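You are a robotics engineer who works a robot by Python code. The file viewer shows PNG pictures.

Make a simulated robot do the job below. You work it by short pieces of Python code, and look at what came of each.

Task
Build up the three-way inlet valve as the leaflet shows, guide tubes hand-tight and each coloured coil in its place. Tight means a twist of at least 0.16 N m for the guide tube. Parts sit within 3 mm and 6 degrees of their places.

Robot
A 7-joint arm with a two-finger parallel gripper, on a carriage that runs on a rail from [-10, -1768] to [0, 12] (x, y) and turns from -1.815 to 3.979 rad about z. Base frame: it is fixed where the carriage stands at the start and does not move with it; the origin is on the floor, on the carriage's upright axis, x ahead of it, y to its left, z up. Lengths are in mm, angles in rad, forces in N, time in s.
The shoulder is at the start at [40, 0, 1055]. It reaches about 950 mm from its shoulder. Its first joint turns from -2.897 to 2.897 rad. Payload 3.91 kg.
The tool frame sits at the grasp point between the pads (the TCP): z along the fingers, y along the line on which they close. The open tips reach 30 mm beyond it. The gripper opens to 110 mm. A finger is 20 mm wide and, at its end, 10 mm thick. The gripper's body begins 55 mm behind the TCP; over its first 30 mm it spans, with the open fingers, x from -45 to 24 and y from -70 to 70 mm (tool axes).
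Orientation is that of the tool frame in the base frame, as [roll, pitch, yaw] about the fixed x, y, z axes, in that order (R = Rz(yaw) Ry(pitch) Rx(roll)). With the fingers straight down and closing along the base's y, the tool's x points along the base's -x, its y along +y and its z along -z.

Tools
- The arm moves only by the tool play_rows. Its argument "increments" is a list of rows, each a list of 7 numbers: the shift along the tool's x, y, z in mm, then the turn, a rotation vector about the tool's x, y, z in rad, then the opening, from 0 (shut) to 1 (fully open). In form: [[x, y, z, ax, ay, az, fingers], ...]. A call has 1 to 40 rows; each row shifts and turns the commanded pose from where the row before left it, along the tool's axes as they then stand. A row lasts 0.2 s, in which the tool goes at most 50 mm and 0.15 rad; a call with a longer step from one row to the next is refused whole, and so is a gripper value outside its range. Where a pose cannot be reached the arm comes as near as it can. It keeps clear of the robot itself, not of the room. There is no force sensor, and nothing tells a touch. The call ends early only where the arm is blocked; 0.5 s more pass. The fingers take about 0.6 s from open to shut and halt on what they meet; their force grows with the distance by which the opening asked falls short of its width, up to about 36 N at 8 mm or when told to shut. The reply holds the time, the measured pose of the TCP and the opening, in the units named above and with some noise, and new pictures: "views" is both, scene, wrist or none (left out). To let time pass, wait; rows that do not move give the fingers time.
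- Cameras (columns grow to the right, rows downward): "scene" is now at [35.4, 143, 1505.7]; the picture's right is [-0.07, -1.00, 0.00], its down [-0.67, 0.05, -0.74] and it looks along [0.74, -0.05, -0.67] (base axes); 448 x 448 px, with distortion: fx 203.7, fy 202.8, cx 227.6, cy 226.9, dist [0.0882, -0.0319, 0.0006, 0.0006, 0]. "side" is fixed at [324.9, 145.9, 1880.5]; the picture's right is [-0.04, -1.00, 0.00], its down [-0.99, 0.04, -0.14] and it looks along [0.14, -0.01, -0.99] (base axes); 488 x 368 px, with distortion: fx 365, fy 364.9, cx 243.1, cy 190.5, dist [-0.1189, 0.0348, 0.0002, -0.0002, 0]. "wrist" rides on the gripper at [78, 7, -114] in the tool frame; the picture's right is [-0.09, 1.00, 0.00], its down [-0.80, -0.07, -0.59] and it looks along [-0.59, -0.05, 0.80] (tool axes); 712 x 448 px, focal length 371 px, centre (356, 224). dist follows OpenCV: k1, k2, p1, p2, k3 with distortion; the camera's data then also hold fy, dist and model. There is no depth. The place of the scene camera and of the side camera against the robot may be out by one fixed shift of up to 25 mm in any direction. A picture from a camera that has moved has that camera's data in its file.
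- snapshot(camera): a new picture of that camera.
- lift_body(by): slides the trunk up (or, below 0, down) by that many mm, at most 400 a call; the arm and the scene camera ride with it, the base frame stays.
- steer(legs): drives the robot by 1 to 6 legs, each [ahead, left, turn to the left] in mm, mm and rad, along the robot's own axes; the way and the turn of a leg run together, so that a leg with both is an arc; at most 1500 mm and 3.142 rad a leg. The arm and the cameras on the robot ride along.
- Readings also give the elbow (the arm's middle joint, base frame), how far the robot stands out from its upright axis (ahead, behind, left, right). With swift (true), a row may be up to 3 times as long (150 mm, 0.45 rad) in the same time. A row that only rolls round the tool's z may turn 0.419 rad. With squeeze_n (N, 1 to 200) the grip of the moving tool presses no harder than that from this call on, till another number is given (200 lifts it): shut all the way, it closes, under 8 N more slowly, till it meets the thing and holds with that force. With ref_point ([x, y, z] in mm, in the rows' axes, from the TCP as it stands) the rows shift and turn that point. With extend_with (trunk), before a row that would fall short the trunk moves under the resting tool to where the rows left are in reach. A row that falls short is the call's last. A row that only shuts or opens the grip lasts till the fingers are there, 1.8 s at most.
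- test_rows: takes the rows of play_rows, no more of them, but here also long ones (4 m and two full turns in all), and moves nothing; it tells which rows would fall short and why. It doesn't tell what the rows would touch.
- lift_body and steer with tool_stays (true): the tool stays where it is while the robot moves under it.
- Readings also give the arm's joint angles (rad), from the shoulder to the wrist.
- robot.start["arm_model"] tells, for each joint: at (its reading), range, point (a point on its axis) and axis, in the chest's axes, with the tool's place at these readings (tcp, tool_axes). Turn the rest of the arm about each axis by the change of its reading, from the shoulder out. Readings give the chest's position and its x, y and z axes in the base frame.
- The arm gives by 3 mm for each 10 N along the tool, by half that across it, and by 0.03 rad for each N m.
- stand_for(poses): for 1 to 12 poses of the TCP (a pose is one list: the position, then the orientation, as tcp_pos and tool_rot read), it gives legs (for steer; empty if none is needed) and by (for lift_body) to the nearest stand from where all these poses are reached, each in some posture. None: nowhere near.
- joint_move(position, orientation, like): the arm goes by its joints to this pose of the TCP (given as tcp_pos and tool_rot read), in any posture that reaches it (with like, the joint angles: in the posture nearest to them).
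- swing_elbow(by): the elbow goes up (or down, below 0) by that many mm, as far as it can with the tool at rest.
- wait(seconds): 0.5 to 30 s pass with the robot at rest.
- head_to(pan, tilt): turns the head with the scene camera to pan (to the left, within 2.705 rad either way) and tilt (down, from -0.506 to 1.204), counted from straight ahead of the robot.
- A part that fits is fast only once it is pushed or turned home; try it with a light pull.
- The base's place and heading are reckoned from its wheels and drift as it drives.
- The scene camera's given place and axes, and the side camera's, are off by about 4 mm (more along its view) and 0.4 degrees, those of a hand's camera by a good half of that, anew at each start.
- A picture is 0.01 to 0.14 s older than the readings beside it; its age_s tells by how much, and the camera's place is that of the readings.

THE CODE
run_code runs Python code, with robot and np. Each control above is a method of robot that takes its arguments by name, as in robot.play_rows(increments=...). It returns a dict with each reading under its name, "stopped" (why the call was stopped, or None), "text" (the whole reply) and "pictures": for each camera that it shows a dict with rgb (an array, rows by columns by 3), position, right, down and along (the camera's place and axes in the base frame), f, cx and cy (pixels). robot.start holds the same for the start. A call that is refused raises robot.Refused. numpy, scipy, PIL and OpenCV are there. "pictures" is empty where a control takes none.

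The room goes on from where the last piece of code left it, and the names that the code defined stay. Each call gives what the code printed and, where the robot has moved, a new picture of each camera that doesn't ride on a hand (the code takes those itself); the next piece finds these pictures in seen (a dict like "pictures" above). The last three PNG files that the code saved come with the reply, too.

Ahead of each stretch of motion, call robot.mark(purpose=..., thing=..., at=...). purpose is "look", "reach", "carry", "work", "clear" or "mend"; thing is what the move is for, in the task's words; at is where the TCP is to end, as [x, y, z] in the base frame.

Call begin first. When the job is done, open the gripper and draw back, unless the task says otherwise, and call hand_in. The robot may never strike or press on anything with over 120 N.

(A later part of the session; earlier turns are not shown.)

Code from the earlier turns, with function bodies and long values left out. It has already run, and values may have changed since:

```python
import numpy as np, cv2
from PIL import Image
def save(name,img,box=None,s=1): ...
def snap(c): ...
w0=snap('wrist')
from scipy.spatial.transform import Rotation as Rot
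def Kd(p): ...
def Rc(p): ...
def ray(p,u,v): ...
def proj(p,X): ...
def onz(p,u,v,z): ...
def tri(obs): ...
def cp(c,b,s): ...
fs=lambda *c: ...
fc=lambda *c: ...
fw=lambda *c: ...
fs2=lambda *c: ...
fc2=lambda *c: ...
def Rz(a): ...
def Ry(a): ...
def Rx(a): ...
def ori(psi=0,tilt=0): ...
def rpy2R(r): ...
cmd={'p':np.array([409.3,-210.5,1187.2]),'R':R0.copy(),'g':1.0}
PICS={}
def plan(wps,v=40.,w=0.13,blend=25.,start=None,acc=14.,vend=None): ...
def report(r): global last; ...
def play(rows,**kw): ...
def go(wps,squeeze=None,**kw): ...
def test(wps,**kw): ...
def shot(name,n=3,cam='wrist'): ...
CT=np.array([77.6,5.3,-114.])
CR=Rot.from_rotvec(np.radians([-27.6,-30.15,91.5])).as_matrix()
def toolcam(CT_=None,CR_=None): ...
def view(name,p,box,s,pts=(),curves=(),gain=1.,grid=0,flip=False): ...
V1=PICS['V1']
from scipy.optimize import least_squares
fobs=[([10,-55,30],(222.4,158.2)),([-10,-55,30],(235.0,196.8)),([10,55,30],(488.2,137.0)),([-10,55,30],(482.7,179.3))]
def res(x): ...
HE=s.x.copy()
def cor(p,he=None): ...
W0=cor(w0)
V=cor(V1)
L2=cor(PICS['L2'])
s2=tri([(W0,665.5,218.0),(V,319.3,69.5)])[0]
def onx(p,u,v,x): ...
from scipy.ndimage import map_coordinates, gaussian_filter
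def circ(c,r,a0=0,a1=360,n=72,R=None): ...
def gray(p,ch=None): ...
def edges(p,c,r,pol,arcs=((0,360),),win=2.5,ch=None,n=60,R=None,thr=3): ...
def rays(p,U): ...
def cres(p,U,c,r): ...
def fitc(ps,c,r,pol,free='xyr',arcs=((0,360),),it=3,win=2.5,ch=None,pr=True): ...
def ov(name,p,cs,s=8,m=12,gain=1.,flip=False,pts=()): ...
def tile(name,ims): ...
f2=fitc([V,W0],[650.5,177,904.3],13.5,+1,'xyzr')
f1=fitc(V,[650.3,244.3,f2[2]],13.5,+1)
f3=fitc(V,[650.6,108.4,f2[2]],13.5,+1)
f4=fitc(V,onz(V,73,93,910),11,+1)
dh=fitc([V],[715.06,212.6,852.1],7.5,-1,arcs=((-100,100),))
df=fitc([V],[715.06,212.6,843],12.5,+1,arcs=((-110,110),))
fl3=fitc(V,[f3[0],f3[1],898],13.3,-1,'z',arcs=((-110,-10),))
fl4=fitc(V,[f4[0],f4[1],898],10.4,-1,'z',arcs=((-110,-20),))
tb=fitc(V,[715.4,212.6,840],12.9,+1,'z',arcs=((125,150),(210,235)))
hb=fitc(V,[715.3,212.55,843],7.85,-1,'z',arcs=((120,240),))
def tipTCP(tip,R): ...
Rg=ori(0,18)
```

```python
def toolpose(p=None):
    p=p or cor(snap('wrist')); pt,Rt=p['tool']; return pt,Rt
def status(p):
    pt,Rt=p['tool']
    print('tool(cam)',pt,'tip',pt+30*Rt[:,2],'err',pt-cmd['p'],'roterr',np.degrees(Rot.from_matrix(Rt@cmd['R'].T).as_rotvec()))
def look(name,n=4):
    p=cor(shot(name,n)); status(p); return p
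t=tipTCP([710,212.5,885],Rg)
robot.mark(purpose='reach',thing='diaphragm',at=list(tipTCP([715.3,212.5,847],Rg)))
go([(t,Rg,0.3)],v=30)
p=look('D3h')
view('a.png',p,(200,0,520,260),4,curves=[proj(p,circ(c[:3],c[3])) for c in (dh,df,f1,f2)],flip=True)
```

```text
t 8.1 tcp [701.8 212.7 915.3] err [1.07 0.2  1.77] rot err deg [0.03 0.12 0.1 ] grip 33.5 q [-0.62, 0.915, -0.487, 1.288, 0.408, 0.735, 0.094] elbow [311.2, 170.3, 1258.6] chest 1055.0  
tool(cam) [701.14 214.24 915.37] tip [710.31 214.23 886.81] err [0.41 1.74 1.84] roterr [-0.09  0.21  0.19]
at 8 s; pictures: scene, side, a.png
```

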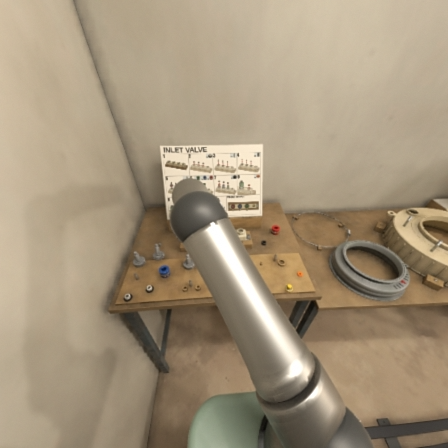

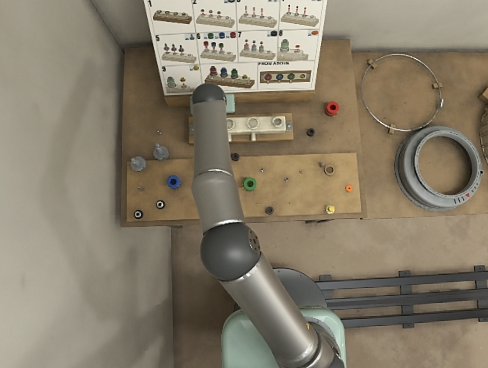

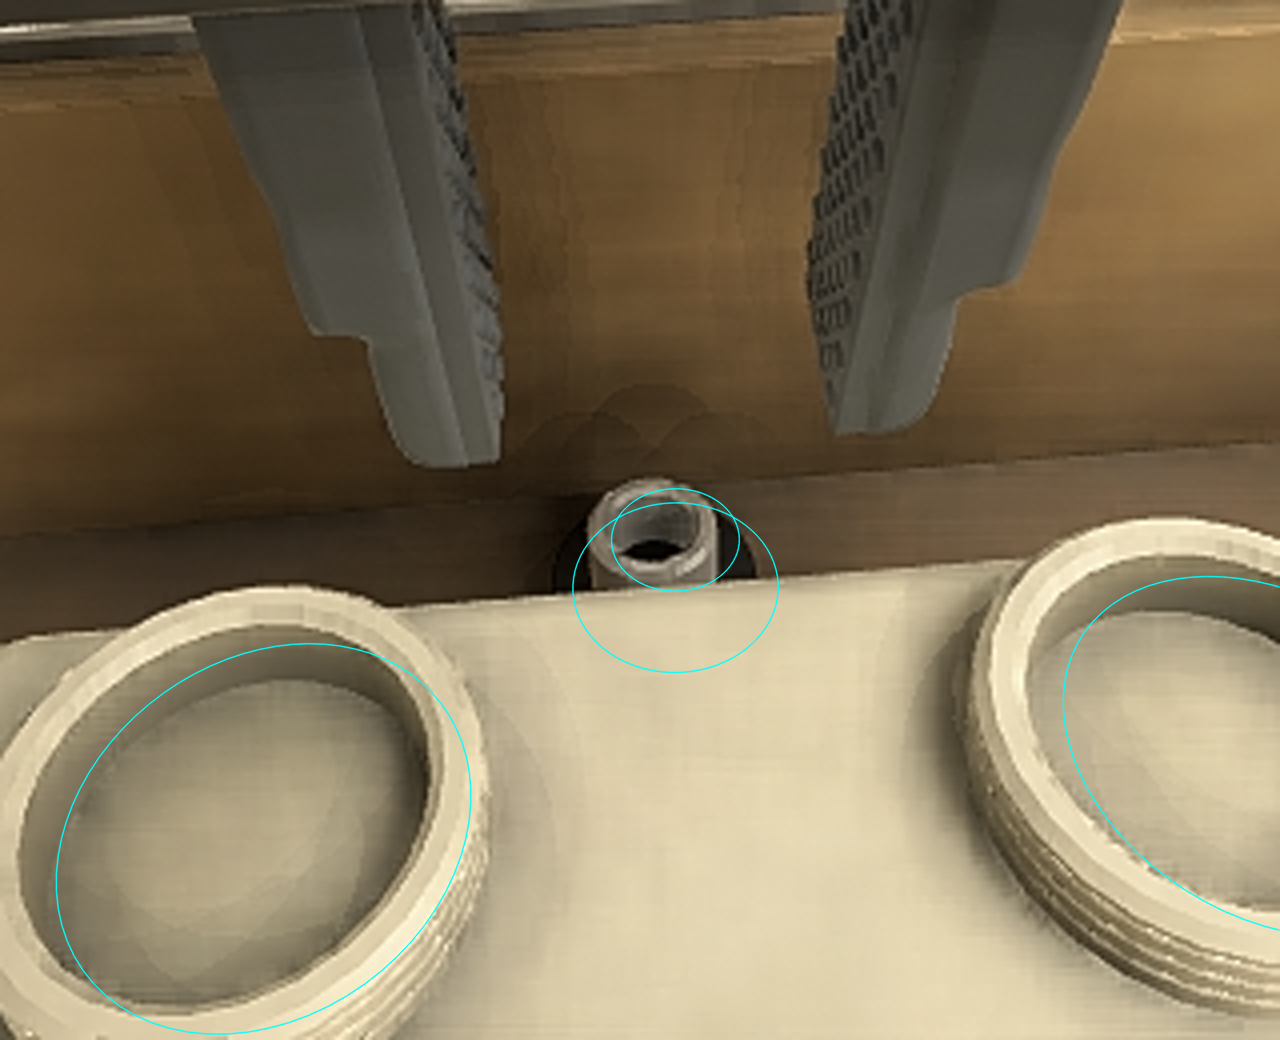

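```python
def mk(p,pt,Rt,he=None):
    he=HE if he is None else he
    q=dict(p); q['position']=pt+Rt@(CT+he[:3]); q['right'],q['down'],q['along']=(Rt@CR@Rot.from_rotvec(np.radians(he[3:])).as_matrix()).T; q['tool']=(np.array(pt,float),Rt); return q
def moved(p,d):
    pt,Rt=p['tool']; return mk(p,pt+d[:3],Rot.from_rotvec(np.radians(d[3:6])).as_matrix()@Rt)
def register(p,feats,wins=(10,4,2,1.5),sp=1.5,sr=0.2,pr=True):
    """feats: (circle xyzr, polarity, arcs). refine the tool pose of picture p"""
    d=np.zeros(6)
    for w in wins:
        q=moved(p,d); E=[edges(q,c[:3],c[3],pol,arcs,w) for c,pol,arcs in feats]
        def f(x):
            q=moved(p,x)
            return np.r_[np.concatenate([cres(q,U,c[0][:3],c[0][3])/1.0 for U,c in zip(E,feats) if len(U)]),x[:3]/sp,x[3:]/sr]
        s=least_squares(f,d,loss='soft_l1',f_scale=.5); d=s.x
    q=moved(p,d)
    if pr: print('  reg d',d,'n',[len(e) for e in E],'rms %.2f'%np.sqrt(np.mean(s.fun[:-6]**2)),'tool',q['tool'][0],'-cmd',q['tool'][0]-p['cmd'][0],'-read',q['tool'][0]-p['read']['tcp_pos'],'rot-cmd',np.degrees(Rot.from_matrix(q['tool'][1]@p['cmd'][1].T).as_rotvec()))
    return q
ALL=((0,360),)
D3h=cor(PICS['D3h'])
q=register(moved(D3h,np.array([-1,-2.3,-1,0,0,0])),[(f1,1,ALL),(f2,1,ALL),(dh,-1,((-70,70),))],wins=(4,2,1.5))
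view('a.png',q,(150,0,540,200),4,curves=[proj(q,circ(c[:3],c[3])) for c in (dh,df,f1,f2)],flip=True)
am=robot.start['arm_model']
def fk(qj,chest=(0.6,0.6,1055.)):
    T=np.eye(4); pts=[]
    for a0,a,pt,ax in zip(am['at'],qj,am['point'],am['axis']):
        ax=np.array(ax)/np.linalg.norm(ax);pt=np.array(pt); pts.append(T[:3,:3]@pt+T[:3,3]+chest)
        M=np.eye(4);M[:3,:3]=Rot.from_rotvec(ax*(a-a0)).as_matrix();M[:3,3]=pt-M[:3,:3]@pt;T=T@M
    return T[:3,:3]@am['tcp']+T[:3,3]+chest, T[:3,:3]@np.array(am['tool_axes']).T,pts
for k,p in PICS.items():
    r=p['read'];a,R,_=fk(r['joint angles'])
    print(k,'fk-cmd',a-p['cmd'][0],'read-cmd',r['tcp_pos']-p['cmd'][0],'cam-cmd',cor(p)['tool'][0]-p['cmd'][0],r['chest position'],r['robot x, y, heading'])
```

```text
reg d [-0.32 -0.4   0.07  0.06 -0.12 -0.24] n [56, 59, 23] rms 0.50 tool [699.83 211.54 914.44] -cmd [-0.9  -0.96  0.91] -read [-1.97 -1.16 -0.86] rot-cmd [-0.03  0.08 -0.05]
w0 fk-cmd [ 0.83  0.37 -0.38] read-cmd [-0.6  0.3  0.1] cam-cmd [-0.4   0.25 -0.04] [0.6, 0.6, 1055.0] [1.9, 1.6, -0.002]
L1 fk-cmd [ 1.49  0.31 -0.99] read-cmd [ 0.9  1.  -1. ] cam-cmd [ 0.69  1.02 -1.3 ] [0.6, 0.5, 1054.9] [1.9, 1.6, -0.002]
L2 fk-cmd [ 3.4   2.22 -0.76] read-cmd [ 2.4  1.6 -0.9] cam-cmd [ 2.86  2.56 -1.96] [0.5, 0.7, 1055.0] [1.9, 1.6, -0.002]
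V1 fk-cmd [ 1.52  0.61 -0.88] read-cmd [-0.5  0.2 -2.3] cam-cmd [ 0.15 -0.19 -0.16] [0.6, 0.7, 1055.0] [1.9, 1.6, -0.002]
D3h fk-cmd [0.83 0.54 0.17] read-cmd [1.07 0.2  1.77] cam-cmd [0.41 1.74 1.84] [0.7, 0.5, 1055.0] [1.9, 1.6, -0.002]
at 8 s; pictures: a.png
```

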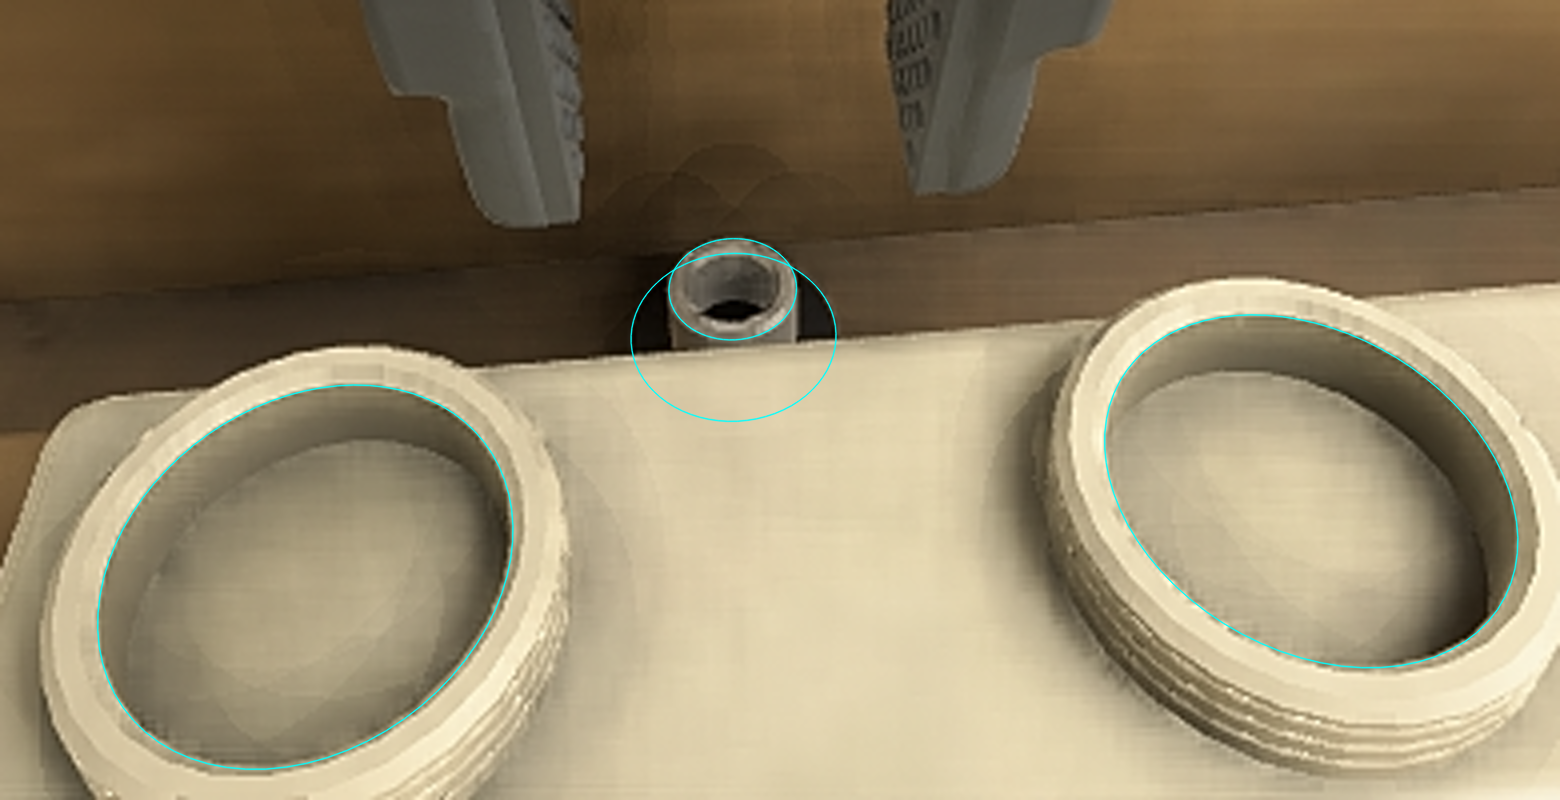

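```python
def grip(g,sq=None,n=1):
    return play([[0,0,0,0,0,0,g]]*n,**({'squeeze_n':sq} if sq else {}))
go([(tipTCP([716.6,213.2,868],Rg),Rg,0.28),(tipTCP([716.8,213.2,846.4],Rg),Rg,0.27,10)],v=20)
p=look('D3g0')
robot.mark(purpose='reach',thing='diaphragm',at=list(cmd['p']))
grip(0,18)
p=look('D3g')
view('a.png',p,(200,0,520,260),4,flip=True)
```

```text
t 9.3 tcp [707.8 212.6 875. ] err [ 0.27 -0.6   0.07] rot err deg [0.03 0.12 0.03] grip 30.3 q [-0.607, 0.986, -0.482, 1.267, 0.452, 0.688, 0.07] elbow [326.0, 175.8, 1239.9] chest 1055.0  
tool(cam) [706.92 213.14 874.61] tip [716.16 213.16 846.07] err [-0.6  -0.06 -0.32] roterr [0.02 0.07 0.06]
t 10.2 tcp [708.2 210.6 876.6] err [ 0.67 -2.6   1.67] rot err deg [ 0.03  0.01 -0.02] grip 15.4 q [-0.607, 0.984, -0.482, 1.269, 0.45, 0.686, 0.07] elbow [326.0, 175.8, 1239.9] chest 1055.1  
tool(cam) [707.76 212.04 876.09] tip [717.04 212.05 847.56] err [ 0.23 -1.16  1.16] roterr [ 0.   -0.01  0.07]
at 10 s; pictures: scene, side, a.png
```

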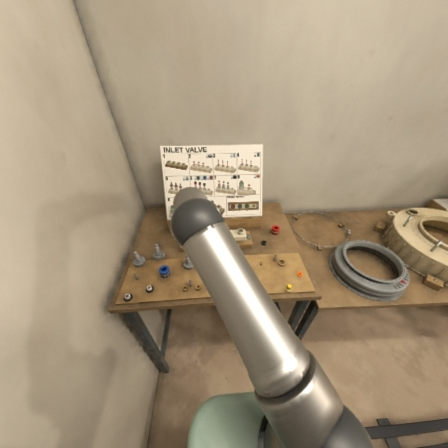

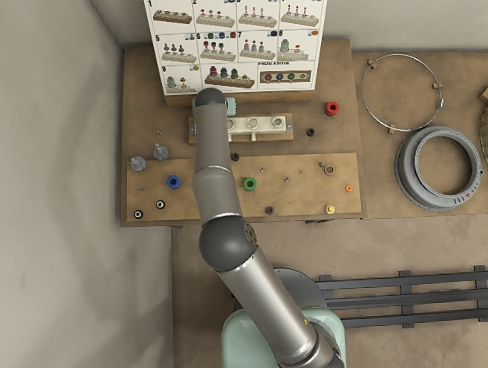

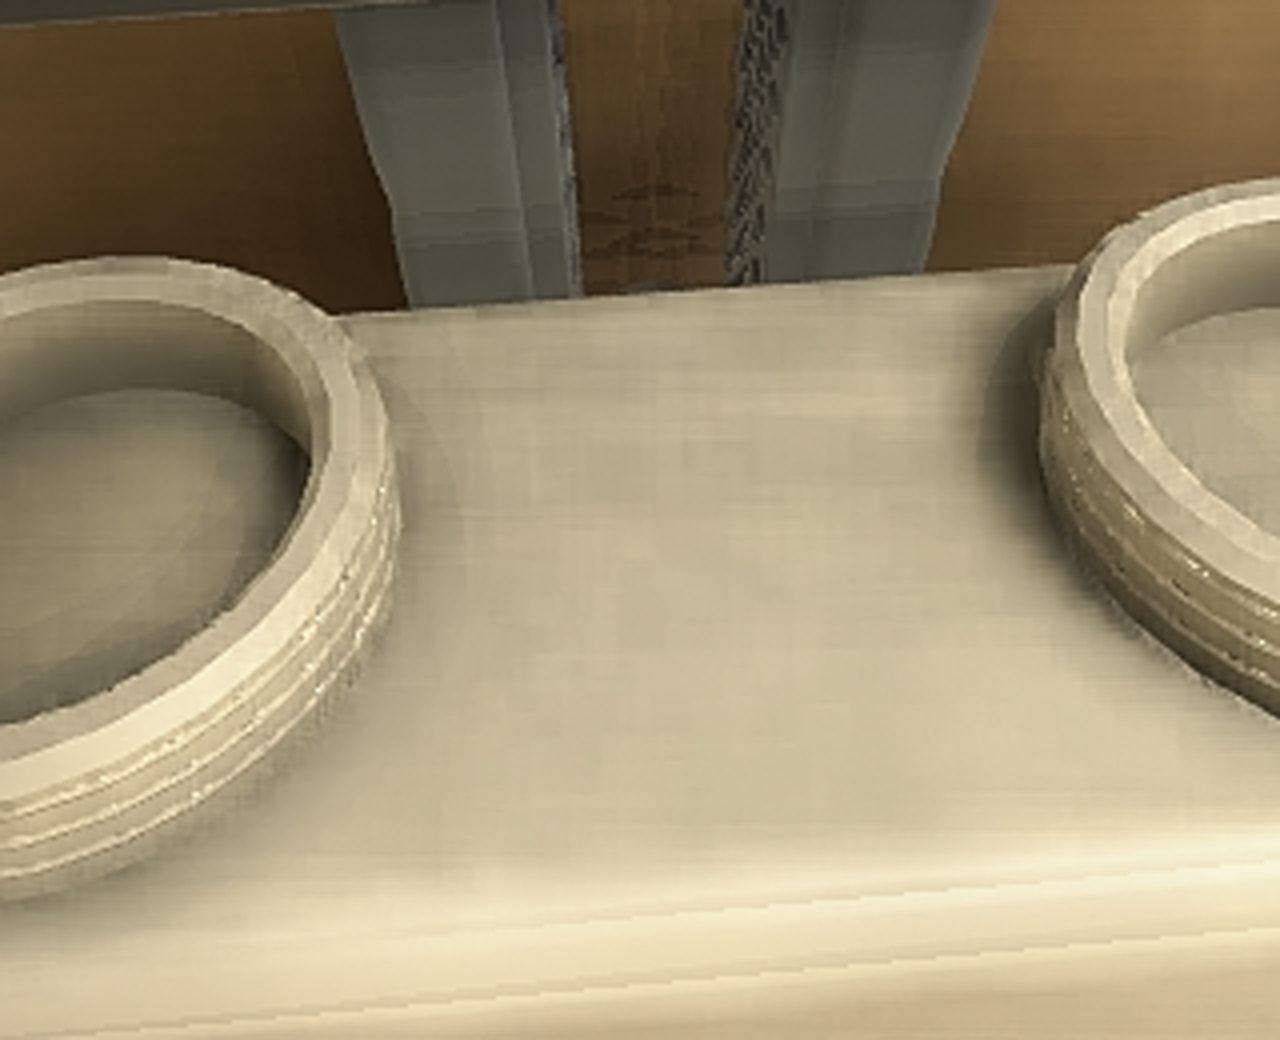

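```python
robot.mark(purpose='carry',thing='diaphragm',at=list(tipTCP([652.5,177,909],Rg)))
go([(tipTCP([712,213,925],Rg),Rg,0),(tipTCP([660,180,932],Rg),Rg,0),(tipTCP([652.5,177.5,920],Rg),Rg,0,12)],v=25)
p=look('D3s')
view('a.png',p,(150,0,560,260),4,curves=[proj(p,circ(c[:3],c[3])) for c in (f1,f2,f3)],flip=True)
```

```text
t 12.3 tcp [643.5 178.  946.8] err [ 0.27  0.5  -1.73] rot err deg [0.03 0.01 0.04] grip 15.3 q [-0.665, 0.712, -0.51, 1.578, 0.389, 0.644, 0.031] elbow [266.2, 155.5, 1322.3] chest 1055.0  
tool(cam) [643.1  177.97 945.51] tip [652.35 177.99 916.98] err [-0.13  0.47 -3.02] roterr [0.03 0.02 0.02]
at 12 s; pictures: scene, side, a.png
```

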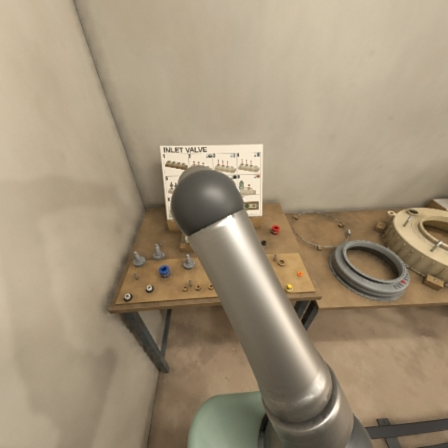

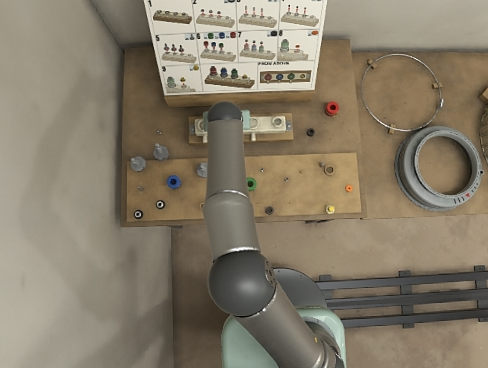

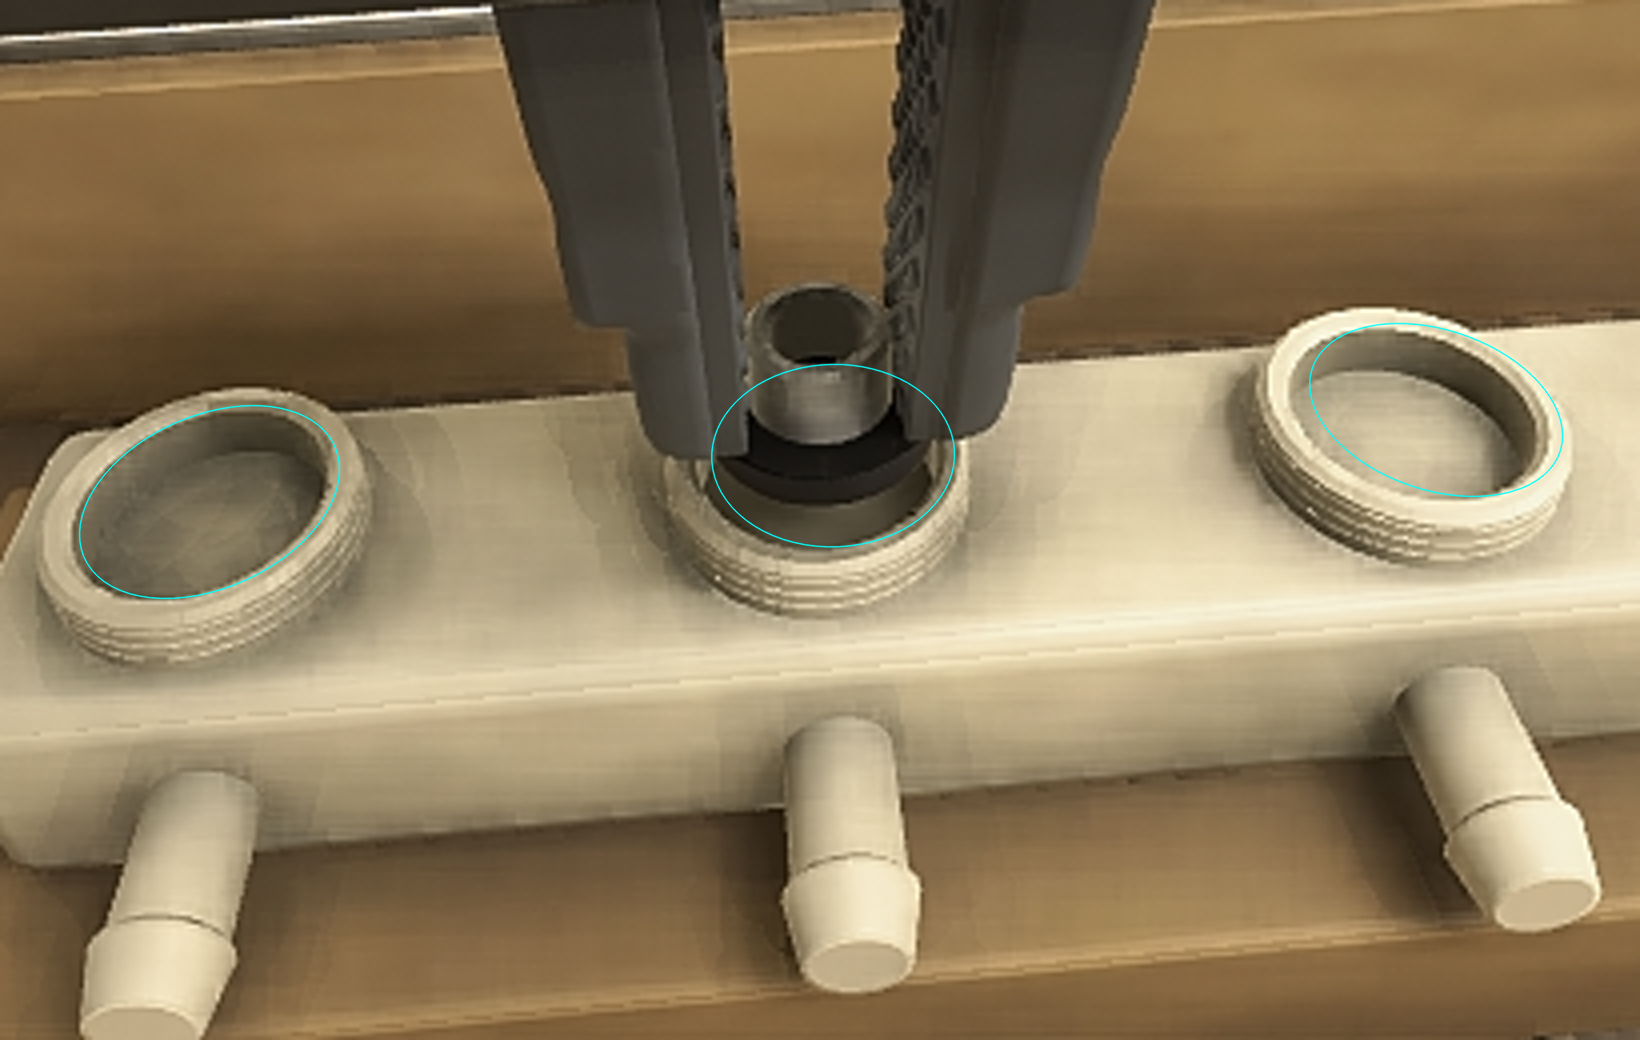

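```python
FK0=np.array([0.9,0.3,-0.3])
def fused(p):
    r=p['read'];a,R,_=fk(r['joint angles'],(0.6,0.6,r['chest position'][2])); c=cor(p)['tool']
    pos=0.5*(a-FK0)+0.2*np.array(r['tcp_pos'])+0.15*c[0]+0.15*p['cmd'][0]
    Rm=Rot.from_matrix([R,rpy2R(r['tool_rot']),c[1],p['cmd'][1]]).mean([.35,.25,.25,.15]).as_matrix()
    return mk(p,pos,Rm)
# valve model: x,y,z of seat 2 rim, yaw, pitch, rim radius, floor depth
VM=np.array([651.0,176.7,904.8,0.3,68.1,13.45,6.5])
def seat(i,vm=None,dz=0,r=None):
    vm=VM if vm is None else vm; s=(2-i)*vm[4]; a=np.radians(vm[3])
    return np.array([vm[0]+s*np.sin(a),vm[1]+s*np.cos(a),vm[2]+dz,vm[5] if r is None else r])
def BA(items,vm,he,extra={},its=3,fixhe=False,fixvm=False):
    """items: {name:[(fun(vm,ex)->circle,pol,arcs),...]}"""
    names=list(items); pri={k:fused(PICS[k]) for k in names}
    D={k:np.r_[REG[k]['tool'][0]-pri[k]['tool'][0],np.degrees(Rot.from_matrix(REG[k]['tool'][1]@pri[k]['tool'][1].T).as_rotvec())] if k in REG else np.zeros(6) for k in names}
    ek=list(extra); ex=dict(extra)
    def cam(k,d,he):
        pt,Rt=pri[k]['tool']; return mk(pri[k],pt+d[:3],Rot.from_rotvec(np.radians(d[3:])).as_matrix()@Rt,he)
    for it in range(its):
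        E={k:[edges(cam(k,D[k],he),f(vm,ex)[:3],f(vm,ex)[3],pol,arcs,2.5 if it==0 else 1.5,n=40) for f,pol,arcs in items[k]] for k in names}
        def un(x):
            v=x[:7];h=x[7:13];e={k:x[13+4*i:17+4*i] for i,k in enumerate(ek)};o=13+4*len(ek)
            return v,h,e,{k:x[o+6*i:o+6*i+6] for i,k in enumerate(names)}
        def F(x,det=False):
            v,h,e,d=un(x);out=[]
            for k in names:
                c=cam(k,d[k],h)
                rr=np.concatenate([cres(c,U,f(v,e)[:3],f(v,e)[3]) for (f,_,_),U in zip(items[k],E[k]) if len(U)])
                if det: print(k,'rms %.2f'%np.sqrt(np.mean(rr**2)),len(rr),'d',d[k],'tool-cmd',c['tool'][0]-c['cmd'][0])
                out+=[np.sign(rr)*np.sqrt(2*(np.sqrt(1+(rr/.4)**2)-1))*.5,d[k][:3]/.5,d[k][3:]/.07]
            tc=toolcam(CT+h[:3],CR@Rot.from_rotvec(np.radians(h[3:])).as_matrix())
            out+=[(proj(tc,X)-uv)/0.6 for X,uv in fobs]+[h[:3]/2.5,h[3:]/.25]
            if fixhe: out.append((h-he0)*100)
            return np.concatenate(out)
        he0=he
        x=np.r_[vm,he,np.concatenate([ex[k] for k in ek]) if ek else [],np.concatenate([D[k] for k in names])]
        s=least_squares(F,x); vm,he,ex,D=un(s.x)
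    F(s.x,True); sd_=np.sqrt(np.diag(np.linalg.pinv(s.jac.T@s.jac)))
    print('vm',vm,'+-',sd_[:7]);print('he',he,'+-',sd_[7:13]);print(ex)
    for k in names: REG[k]=cam(k,D[k],he)
    return vm,he,ex
REG={}
def SF(i,arcs=ALL): return (lambda v,e:seat(i,v),1,arcs)
def FL(i,arcs): return (lambda v,e:seat(i,v,-v[6]),-1,arcs)
def EX(k,pol,arcs=ALL): return (lambda v,e:e[k],pol,arcs)
for k,fe in {'D3h':[(seat(1),1,ALL),(seat(2),1,ALL)],'D3g':[(seat(1),1,ALL),(seat(2),1,ALL)],'D3s':[(seat(1),1,ALL),(seat(3),1,ALL),(seat(2),1,((130,230),))]}.items():
    REG[k]=register(fused(PICS[k]),fe,wins=(6,3,1.5))
items={'w0':[SF(2),SF(3,((30,200),)),FL(2,((0,110),)),EX('dh',-1,((-20,100),))],
'V1':[SF(1),SF(2),SF(3),FL(3,((-110,-10),)),EX('dh',-1,((-100,100),))],
'D3h':[SF(1),SF(2),FL(1,((-20,60),)),FL(2,((-60,20),))],
'D3g':[SF(1),SF(2),FL(1,((0,60),)),FL(2,((-60,0),))],
'D3s':[SF(1),SF(3),SF(2,((130,230),)),FL(3,((-70,10),))]}
vm,he,ex=BA(items,VM,HE,{'dh':dh})
tile('a.png',[view(None,REG['D3s'],(150,60,560,220),4,curves=[proj(REG['D3s'],circ(c[:3],c[3])) for c in [seat(i,vm) for i in (1,2,3)]+[seat(i,vm,-vm[6]) for i in (1,3)]],flip=True)])
```

```text
reg d [-1.03 -1.27 -0.84  0.01  1.08 -0.07] n [58, 53] rms 0.47 tool [699.95 211.65 913.56] -cmd [-0.78 -0.85  0.03] -read [-1.85 -1.05 -1.74] rot-cmd [-0.04  1.24  0.03]
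  reg d [-1.29 -0.55 -3.1  -0.37  2.47  0.03] n [44, 35] rms 0.75 tool [706.7  211.04 873.33] -cmd [-0.83 -2.16 -1.6 ] -read [-1.5   0.44 -3.27] rot-cmd [-0.37  2.45  0.06]
  reg d [-1.45 -1.27 -0.1  -0.   -0.06 -0.02] n [59, 59, 16] rms 0.27 tool [641.82 176.27 947.19] -cmd [-1.4  -1.23 -1.34] -read [-1.68 -1.73  0.39] rot-cmd [ 0.01 -0.03  0.04]
w0 rms 0.21 83 d [ 0.25  0.2   0.33  0.05 -0.05 -0.01] tool-cmd [0.03 0.33 0.3 ]
V1 rms 0.34 147 d [ 0.22  0.22  0.01  0.02 -0.   -0.01] tool-cmd [ 0.45  0.39 -0.76]
D3h rms 0.48 92 d [-0.63 -0.43  0.25  0.02  0.02 -0.03] tool-cmd [-0.39 -0.01  1.12]
D3g rms 1.12 43 d [ 0.46  0.36 -0.5  -0.07  0.03  0.05] tool-cmd [ 0.93 -1.25  1.  ]
D3s rms 0.25 98 d [-0.3  -0.34 -0.09 -0.02  0.   -0.02] tool-cmd [-0.25 -0.3  -1.33]
vm [651.13 177.73 905.84   0.33  67.56  13.35   6.89] +- [0.41 0.29 0.53 0.11 0.23 0.05 0.09]
he [-2.22  1.21  2.43 -0.12  0.23 -0.1 ] +- [0.32 0.27 0.37 0.11 0.08 0.07]
{'dh': array([714.65, 213.49, 853.8 ,   7.83])}
at 12 s; pictures: a.png
```

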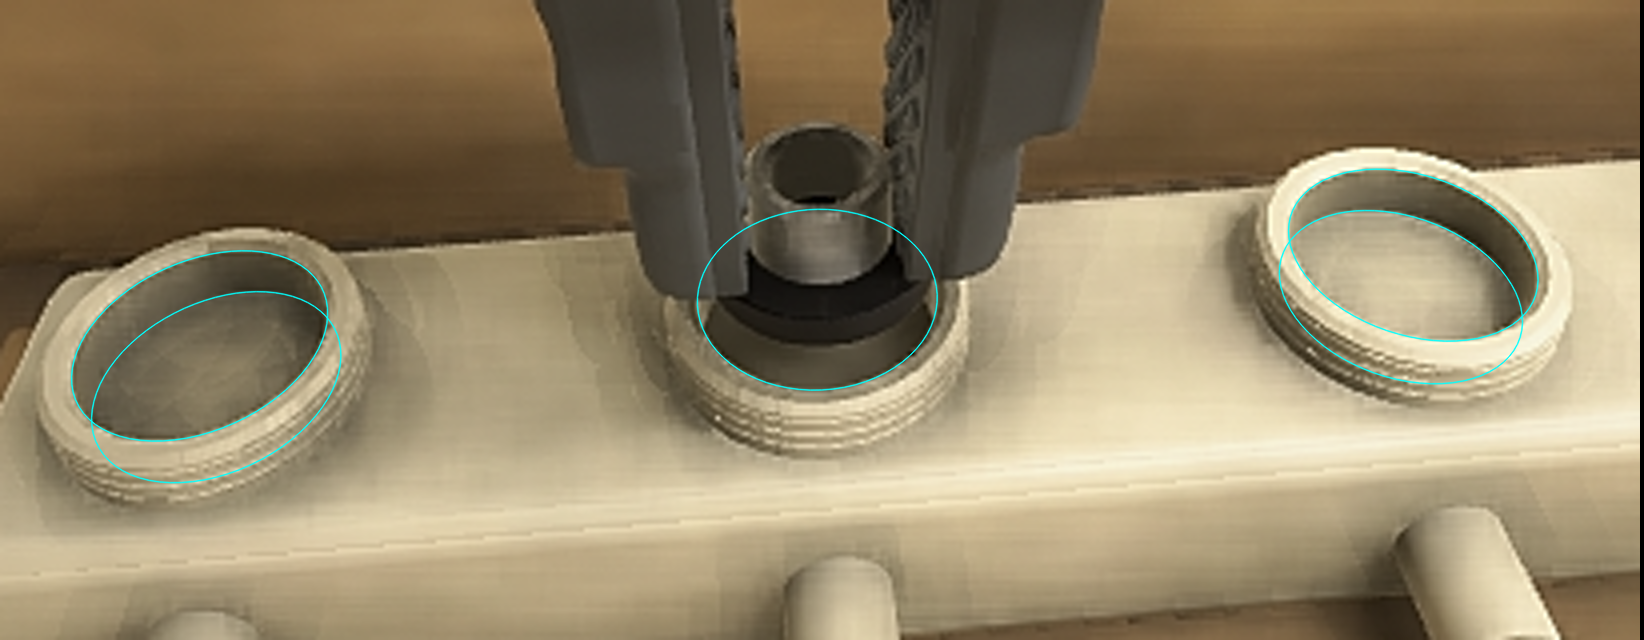

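```python
VM=vm;HE=he
def rob(rr,k=.4): return np.sign(rr)*np.sqrt(2*(np.sqrt(1+(rr/k)**2)-1))*.5
def register(p,feats,wins=(6,3,1.5),sp=1.0,sr=0.07,pr=True):
    d=np.zeros(6)
    for w in wins:
        q=moved(p,d); E=[edges(q,c[:3],c[3],pol,arcs,w) for c,pol,arcs in feats]
        def f(x):
            q=moved(p,x)
            return np.r_[rob(np.concatenate([cres(q,U,c[0][:3],c[0][3]) for U,c in zip(E,feats) if len(U)])),x[:3]/sp,x[3:]/sr]
        s=least_squares(f,d); d=s.x
    q=moved(p,d); rr=np.concatenate([cres(q,U,c[0][:3],c[0][3]) for U,c in zip(E,feats) if len(U)])
    if pr: print('  reg d',d,'n',[len(e) for e in E],'med %.2f'%np.median(abs(rr)),'tool',q['tool'][0],'-cmd',q['tool'][0]-p['cmd'][0],'rot-cmd',np.degrees(Rot.from_matrix(q['tool'][1]@p['cmd'][1].T).as_rotvec()))
    return q
def fitpart(ps,c,model,free='xy',wins=(4,2,1.5),zs=None,pr=True):
    """model: list of (dz,r,pol,arcs[,ch]); c: xyz of the part's reference"""
    if isinstance(ps,dict): ps=[ps]
    c=np.array(c,float)[:3].copy(); z0=c[2]; idx=['xyz'.index(k) for k in free]
    for w in wins:
        E=[[edges(p,c+[0,0,m[0]],m[1],m[2],m[3],w,ch=m[4] if len(m)>4 else None,thr=2) for m in model] for p in ps]
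        def f(v,raw=False):
            y=c.copy();y[idx]=v
            rr=np.concatenate([cres(p,U,y+[0,0,m[0]],m[1]) for p,Ep in zip(ps,E) for m,U in zip(model,Ep) if len(U)])
            return rr if raw else np.r_[rob(rr),[(y[2]-z0)/zs] if zs else []]
        s=least_squares(f,c[idx]); c[idx]=s.x
    if pr: print('  part',c,'n',[[len(e) for e in Ep] for Ep in E],'med %.2f'%np.median(abs(f(s.x,True))))
    return c
def mc(c,model): return [np.r_[np.array(c)[:3]+[0,0,m[0]],m[1]] for m in model]
P=REG['D3s']
for z in (924,925,926,927):
    a=fitc(P,[649.2,177.3,z],7.8,0,'xy',arcs=((-50,50),),win=3)
    b=fitc(P,[a[0],a[1],z-9],7.8,-1,'z',arcs=((125,235),),win=4)
    c=fitc(P,[a[0],a[1],z-12.5],12.8,1,'zr',arcs=((130,230),),win=3)
a=fitc(P,[649.2,177.3,925],7.8,0,'xy',arcs=((-50,50),),win=3)
ov('a.png',P,[a,a-[0,0,9,0],a+[0,0,-9,5],a+[0,0,-12.5,5]],14,gain=2,flip=True);
```

```text
fit [650.26 177.24 924.     7.8 ] n [16] rms px 0.69
  fit [650.26 177.24 916.59   7.8 ] n [18] rms px 0.18
  fit [650.26 177.24 911.77  11.86] n [16] rms px 0.24
  fit [649.11 177.3  925.     7.8 ] n [16] rms px 0.74
  fit [649.11 177.3  917.85   7.8 ] n [18] rms px 0.18
  fit [649.11 177.3  913.    11.76] n [16] rms px 0.24
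  fit [647.96 177.44 926.     7.8 ] n [16] rms px 0.83
  fit [647.96 177.44 919.09   7.8 ] n [18] rms px 0.24
Traceback (most recent call last):
  File "code21", line 33, in <module>
    c=fitc(P,[a[0],a[1],z-12.5],12.8,1,'zr',arcs=((130,230),),win=3)
  File "code14", line 39, in fitc
    s=least_squares(f,x[idx],loss='soft_l1',f_scale=.3); x[idx]=s.x
  File "code14", line 38, in f
    return np.concatenate([cres(p,U,y[:3],y[3]) for p,U in zip(ps,E) if len(U)])
           ~~~~~~~~~~~~~~^^^^^^^^^^^^^^^^^^^^^^^^^^^^^^^^^^^^^^^^^^^^^^^^^^^^^^^
ValueError: need at least one array to concatenate
at 12 s; pictures: none, as the robot has not moved
```

```python
a=np.array([649.11,177.3,925,7.8])
tile('a.png',[ov(None,P,[a,a-[0,0,7.2,0],a+[0,0,-7.2,4.2],a+[0,0,-11.5,4.2]],10,gain=2.2,flip=True),view(None,P,(318,110,398,200),10,gain=2.2,flip=True)])
```

```text
at 12 s; pictures: a.png
```

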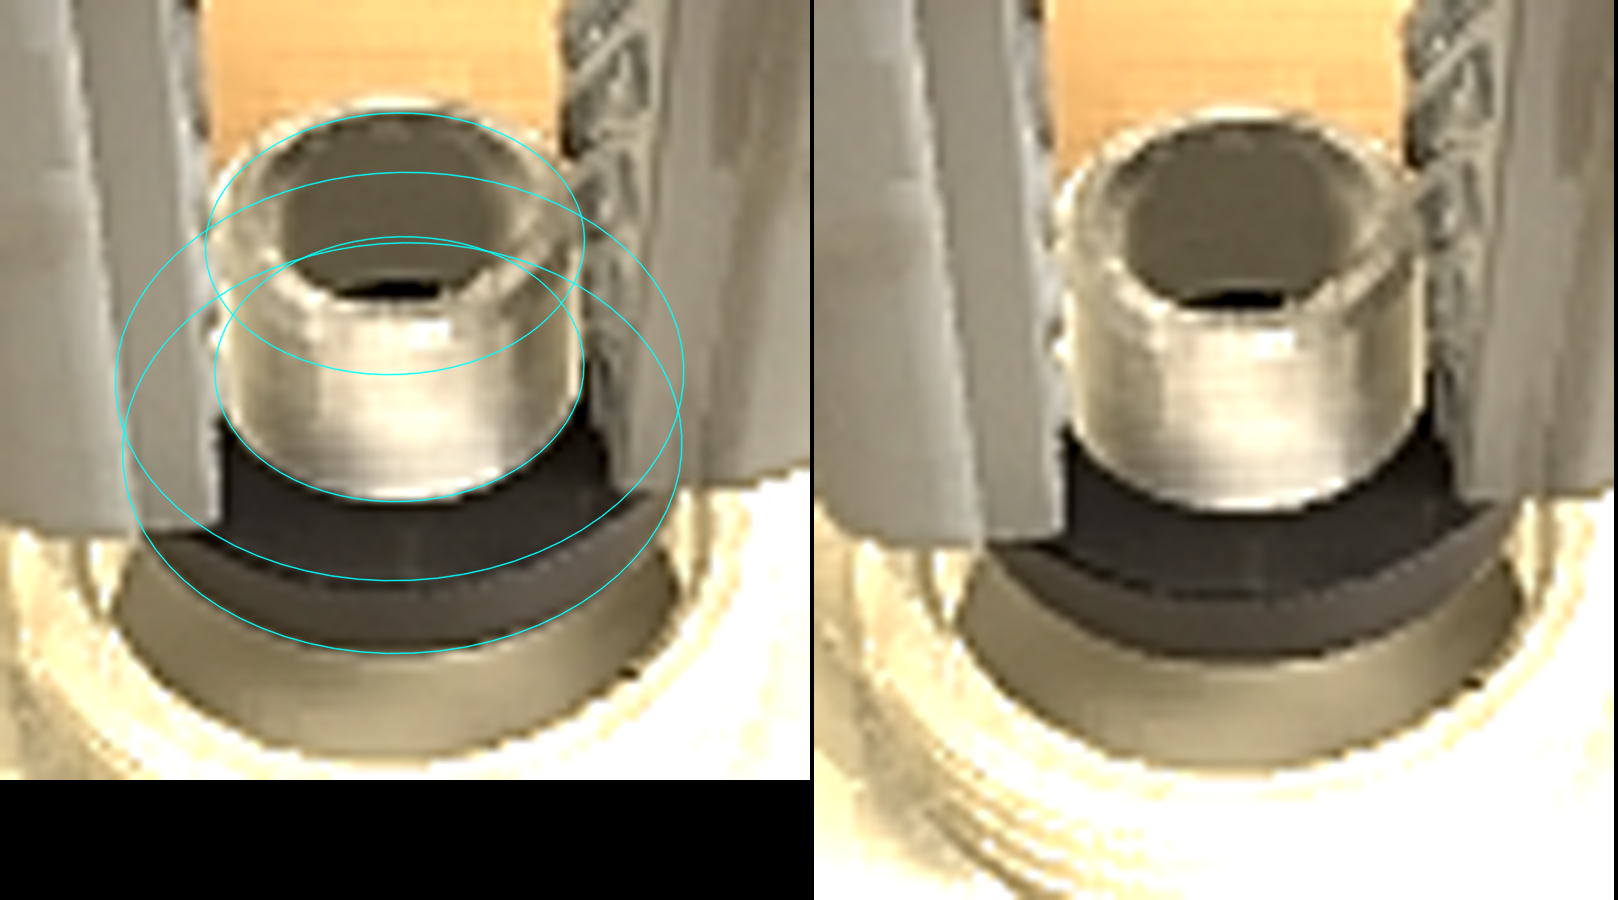

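```python
def rel(d,g=None,v=8,**kw): return go([(cmd['p']+np.array(d,float),None,g)],v=v,**kw)
go([(cmd['p']+[1.0,0.4,-4],None,0),(cmd['p']+[1.0,0.4,-9.3],None,0)],v=4)
def vlook(name,feats=None,n=4):
    p=fused(shot(name,n))
    q=register(p,feats or [(seat(1),1,ALL),(seat(3),1,ALL)]); REG[name]=q; return q
P=vlook('D3i')
view('a.png',P,(300,100,420,200),10,gain=1.6,flip=True);
```

```text
t 13.2 tcp [643.3 177.1 941.7] err [-0.93 -0.8   2.47] rot err deg [ 0.09 -0.11  0.06] grip 15.2 q [-0.661, 0.719, -0.504, 1.583, 0.393, 0.628, 0.03] elbow [269.4, 157.3, 1319.1] chest 1054.5  
  reg d [-1.14  0.49  1.08 -0.04 -0.01  0.02] n [57, 60] med 0.17 tool [642.38 177.64 942.08] -cmd [-1.85 -0.26  2.85] rot-cmd [-0.01 -0.14  0.05]
at 13 s; pictures: scene, side, a.png
```

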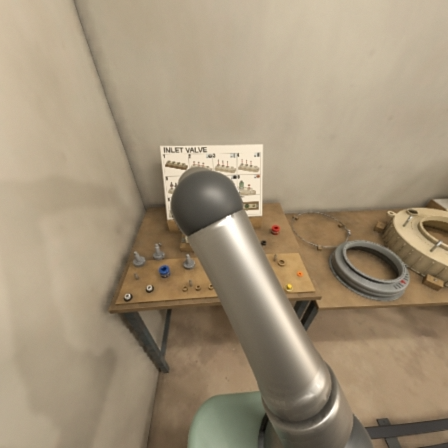

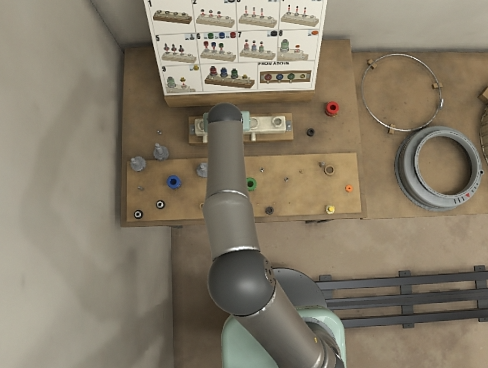

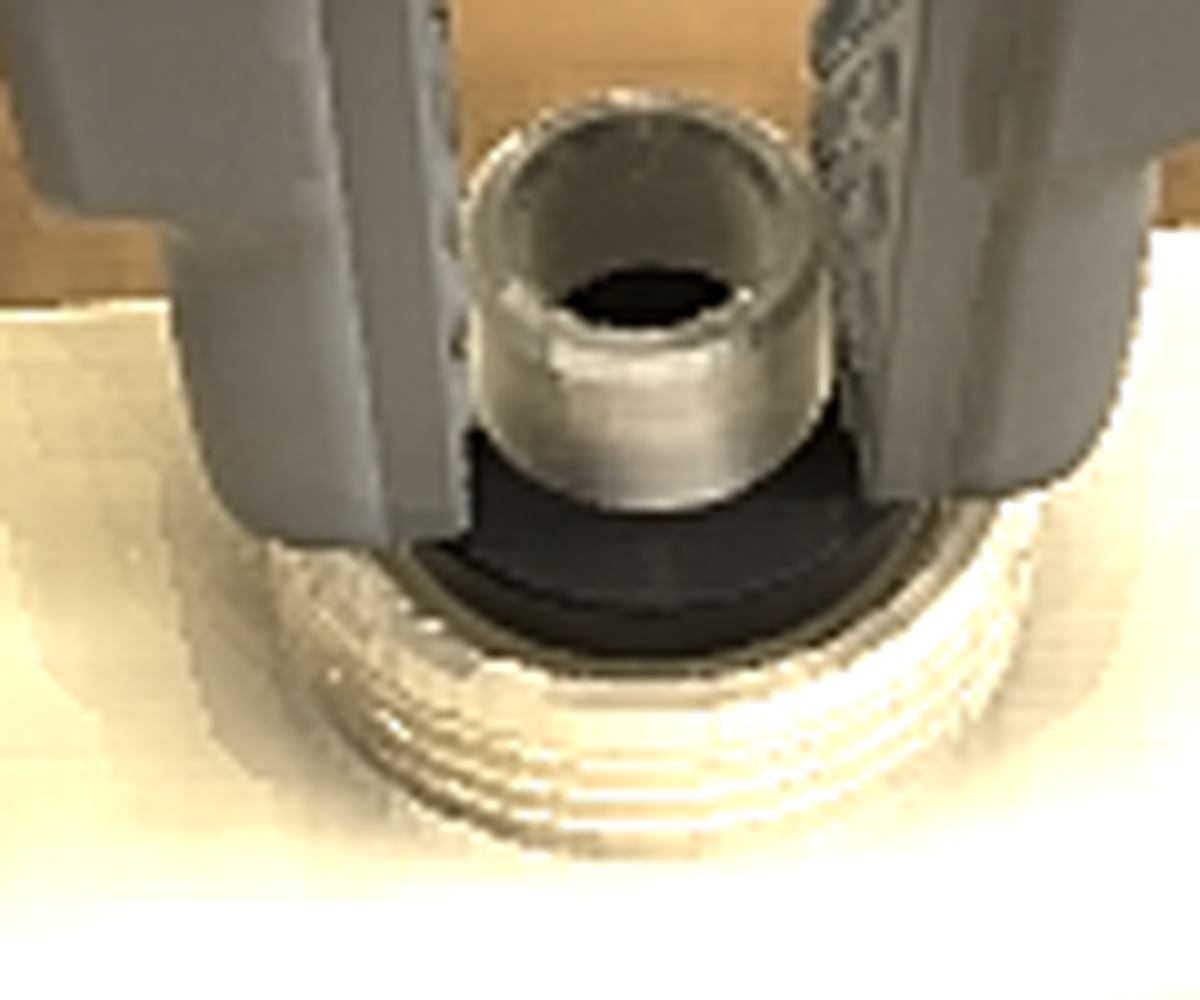

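```python
ims=[];ims2=[]
for k,(ul,vl),(ur,vr) in [('w0',(216,162),(495,141)),('V1',(216,162),(495,141)),('D3h',(305,155),(401,148)),('D3g0',(308,155),(398,148)),('D3s',(326,154),(380,150))]:
    if k=='D3g0': continue
    p=PICS[k]; print(k,p['read']['grip_width'])
    ims.append(view(None,p,(ul-16,vl-12,ul+16,vl+18),13,gain=1.8,grid=5)); ims2.append(view(None,p,(ur-16,vr-12,ur+16,vr+18),13,gain=1.8,grid=5))
Image.fromarray(np.vstack([np.hstack(ims),np.hstack(ims2)])).save('a.png')
```

```text
w0 109.9
V1 109.9
D3h 33.5
D3s 15.3
at 13 s; pictures: a.png
```

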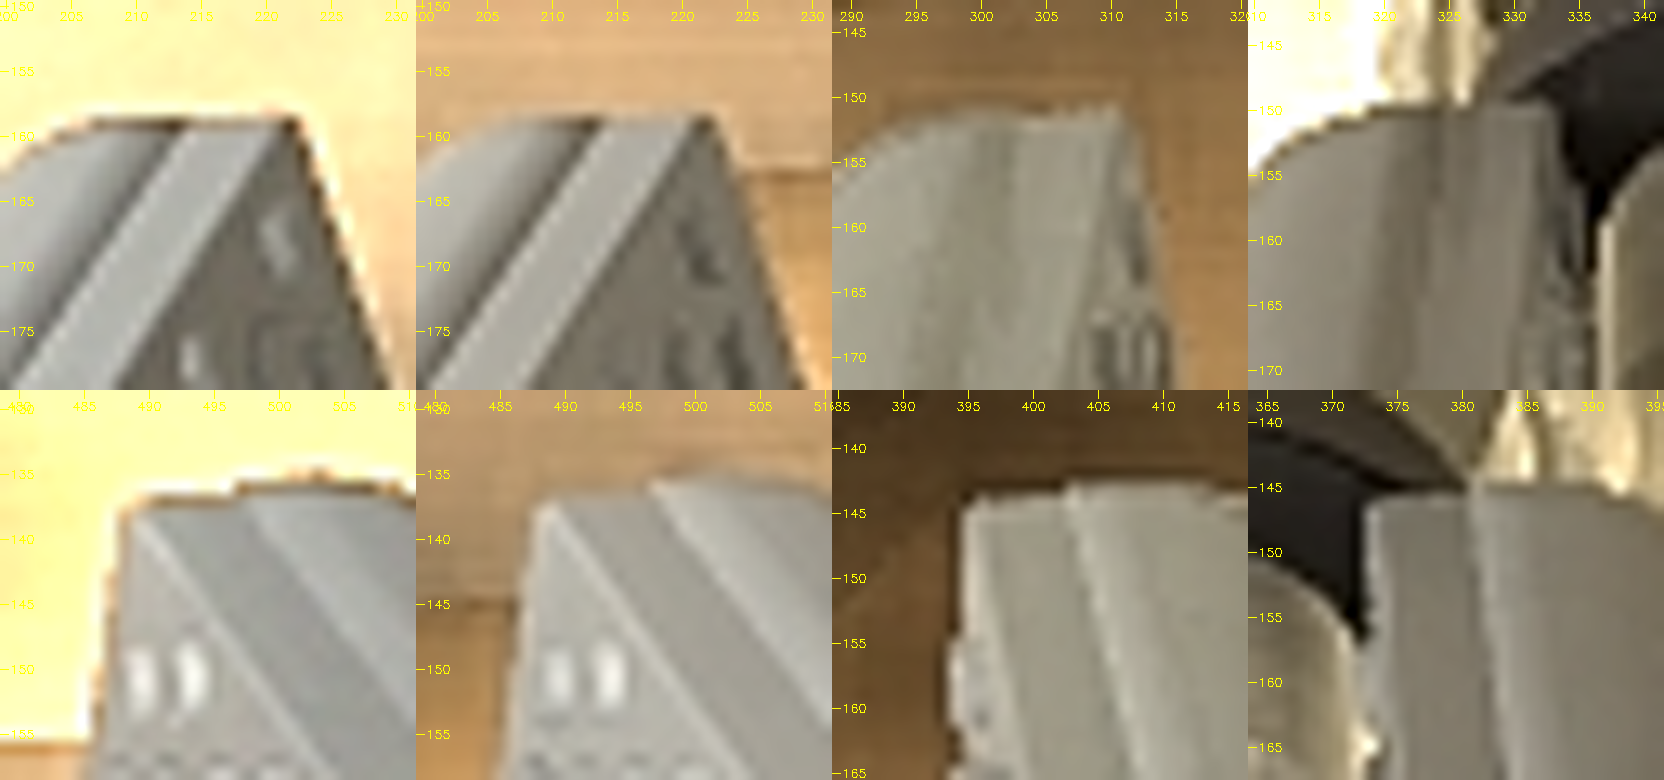

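```python
FO=[(109.9,(222.4,158.4),(487.9,137.2),(213.8,158.7),(496.6,135.8)),(33.5,(310.9,150.6),(394.6,143.8),(302.8,151.3),(402.4,143.0)),(15.25,(332.4,149.3),(372.5,146.0),(324.6,149.8),(380.4,144.8))]
def res(x):
    tc=toolcam(CT+x[:3],CR@Rot.from_rotvec(np.radians(x[3:6])).as_matrix()); o=[]
    for w,a,b,c,d in FO:
        o+=[proj(tc,[9.7,-w/2-x[6],30])-a,proj(tc,[9.7,w/2+x[6],30])-b,proj(tc,[10,-w/2-x[7],30])-c,proj(tc,[10,w/2+x[7],30])-d]
    return np.r_[np.concatenate(o)/.4,x[:3]/2.5,x[3:6]/0.25]
s=least_squares(res,np.zeros(8)); print(s.x,CT+s.x[:3],s.fun[:24]*.4)
fobs=[]
for w,a,b,c,d in FO: fobs+=[([9.7,-w/2-s.x[6],30],a),([9.7,w/2+s.x[6],30],b),([10,-w/2-s.x[7],30],c),([10,w/2+s.x[7],30],d)]
items.pop('D3g'); items['D3i']=[SF(1),SF(3),FL(3,((-70,10),))]; items['D3h'].append(EX('dh',-1,((-60,60),)))
vm,he,ex=BA(items,VM,HE,{'dh':ex['dh']},its=1)
VM,HE=vm,he
vm,he,ex=BA(items,VM,HE,{'dh':ex['dh']},its=2)
VM,HE=vm,he
```

```text
[-1.83  2.04  0.8  -0.04  0.01 -0.06  0.74  4.12] [  75.77    7.34 -113.2 ] [-0.38 -0.05  0.01 -0.35  0.23 -0.36 -0.2  -0.32  0.07  0.56 -0.15  0.61  0.08 -0.15  0.22  0.08  0.15  0.12 -0.02  0.19 -0.16 -0.39  0.18  0.06]
w0 rms 0.21 83 d [ 0.04  0.12  0.14  0.02 -0.    0.  ] tool-cmd [-0.18  0.25  0.12]
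V1 rms 0.52 151 d [ 0.45  0.3  -0.16  0.02 -0.    0.01] tool-cmd [ 0.69  0.46 -0.93]
D3h rms 0.59 108 d [ 0.11 -0.44 -0.19  0.02  0.   -0.03] tool-cmd [ 0.35 -0.02  0.68]
D3s rms 0.35 97 d [ 0.07 -0.39 -0.43 -0.03 -0.   -0.  ] tool-cmd [ 0.12 -0.36 -1.67]
D3i rms 0.40 87 d [-0.68  0.42  0.64 -0.04 -0.    0.04] tool-cmd [-1.38 -0.33  2.41]
vm [650.98 177.85 906.16   0.37  67.9   13.43   6.86] +- [0.44 0.27 0.58 0.1  0.25 0.05 0.09]
he [-1.45  1.69  0.88 -0.17  0.14 -0.08] +- [0.31 0.24 0.33 0.11 0.08 0.07]
{'dh': array([715.01, 213.8 , 853.37,   7.91])}
w0 rms 0.20 83 d [ 0.04  0.1   0.11  0.01 -0.    0.  ] tool-cmd [-0.17  0.23  0.09]
V1 rms 0.34 148 d [ 0.46  0.27 -0.15  0.03 -0.    0.  ] tool-cmd [ 0.69  0.43 -0.92]
D3h rms 0.41 104 d [ 0.09 -0.39 -0.19  0.02 -0.01 -0.02] tool-cmd [0.33 0.03 0.68]
D3s rms 0.25 98 d [ 0.08 -0.39 -0.42 -0.03  0.   -0.01] tool-cmd [ 0.13 -0.35 -1.65]
D3i rms 0.31 87 d [-0.67  0.42  0.64 -0.04  0.    0.04] tool-cmd [-1.38 -0.34  2.41]
vm [651.   177.89 906.15   0.38  67.92  13.41   6.88] +- [0.44 0.27 0.58 0.1  0.25 0.05 0.09]
he [-1.47  1.65  0.86 -0.16  0.16 -0.06] +- [0.31 0.24 0.33 0.11 0.08 0.07]
{'dh': array([715.02, 213.84, 853.36,   7.91])}
at 13 s; pictures: none, as the robot has not moved
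```

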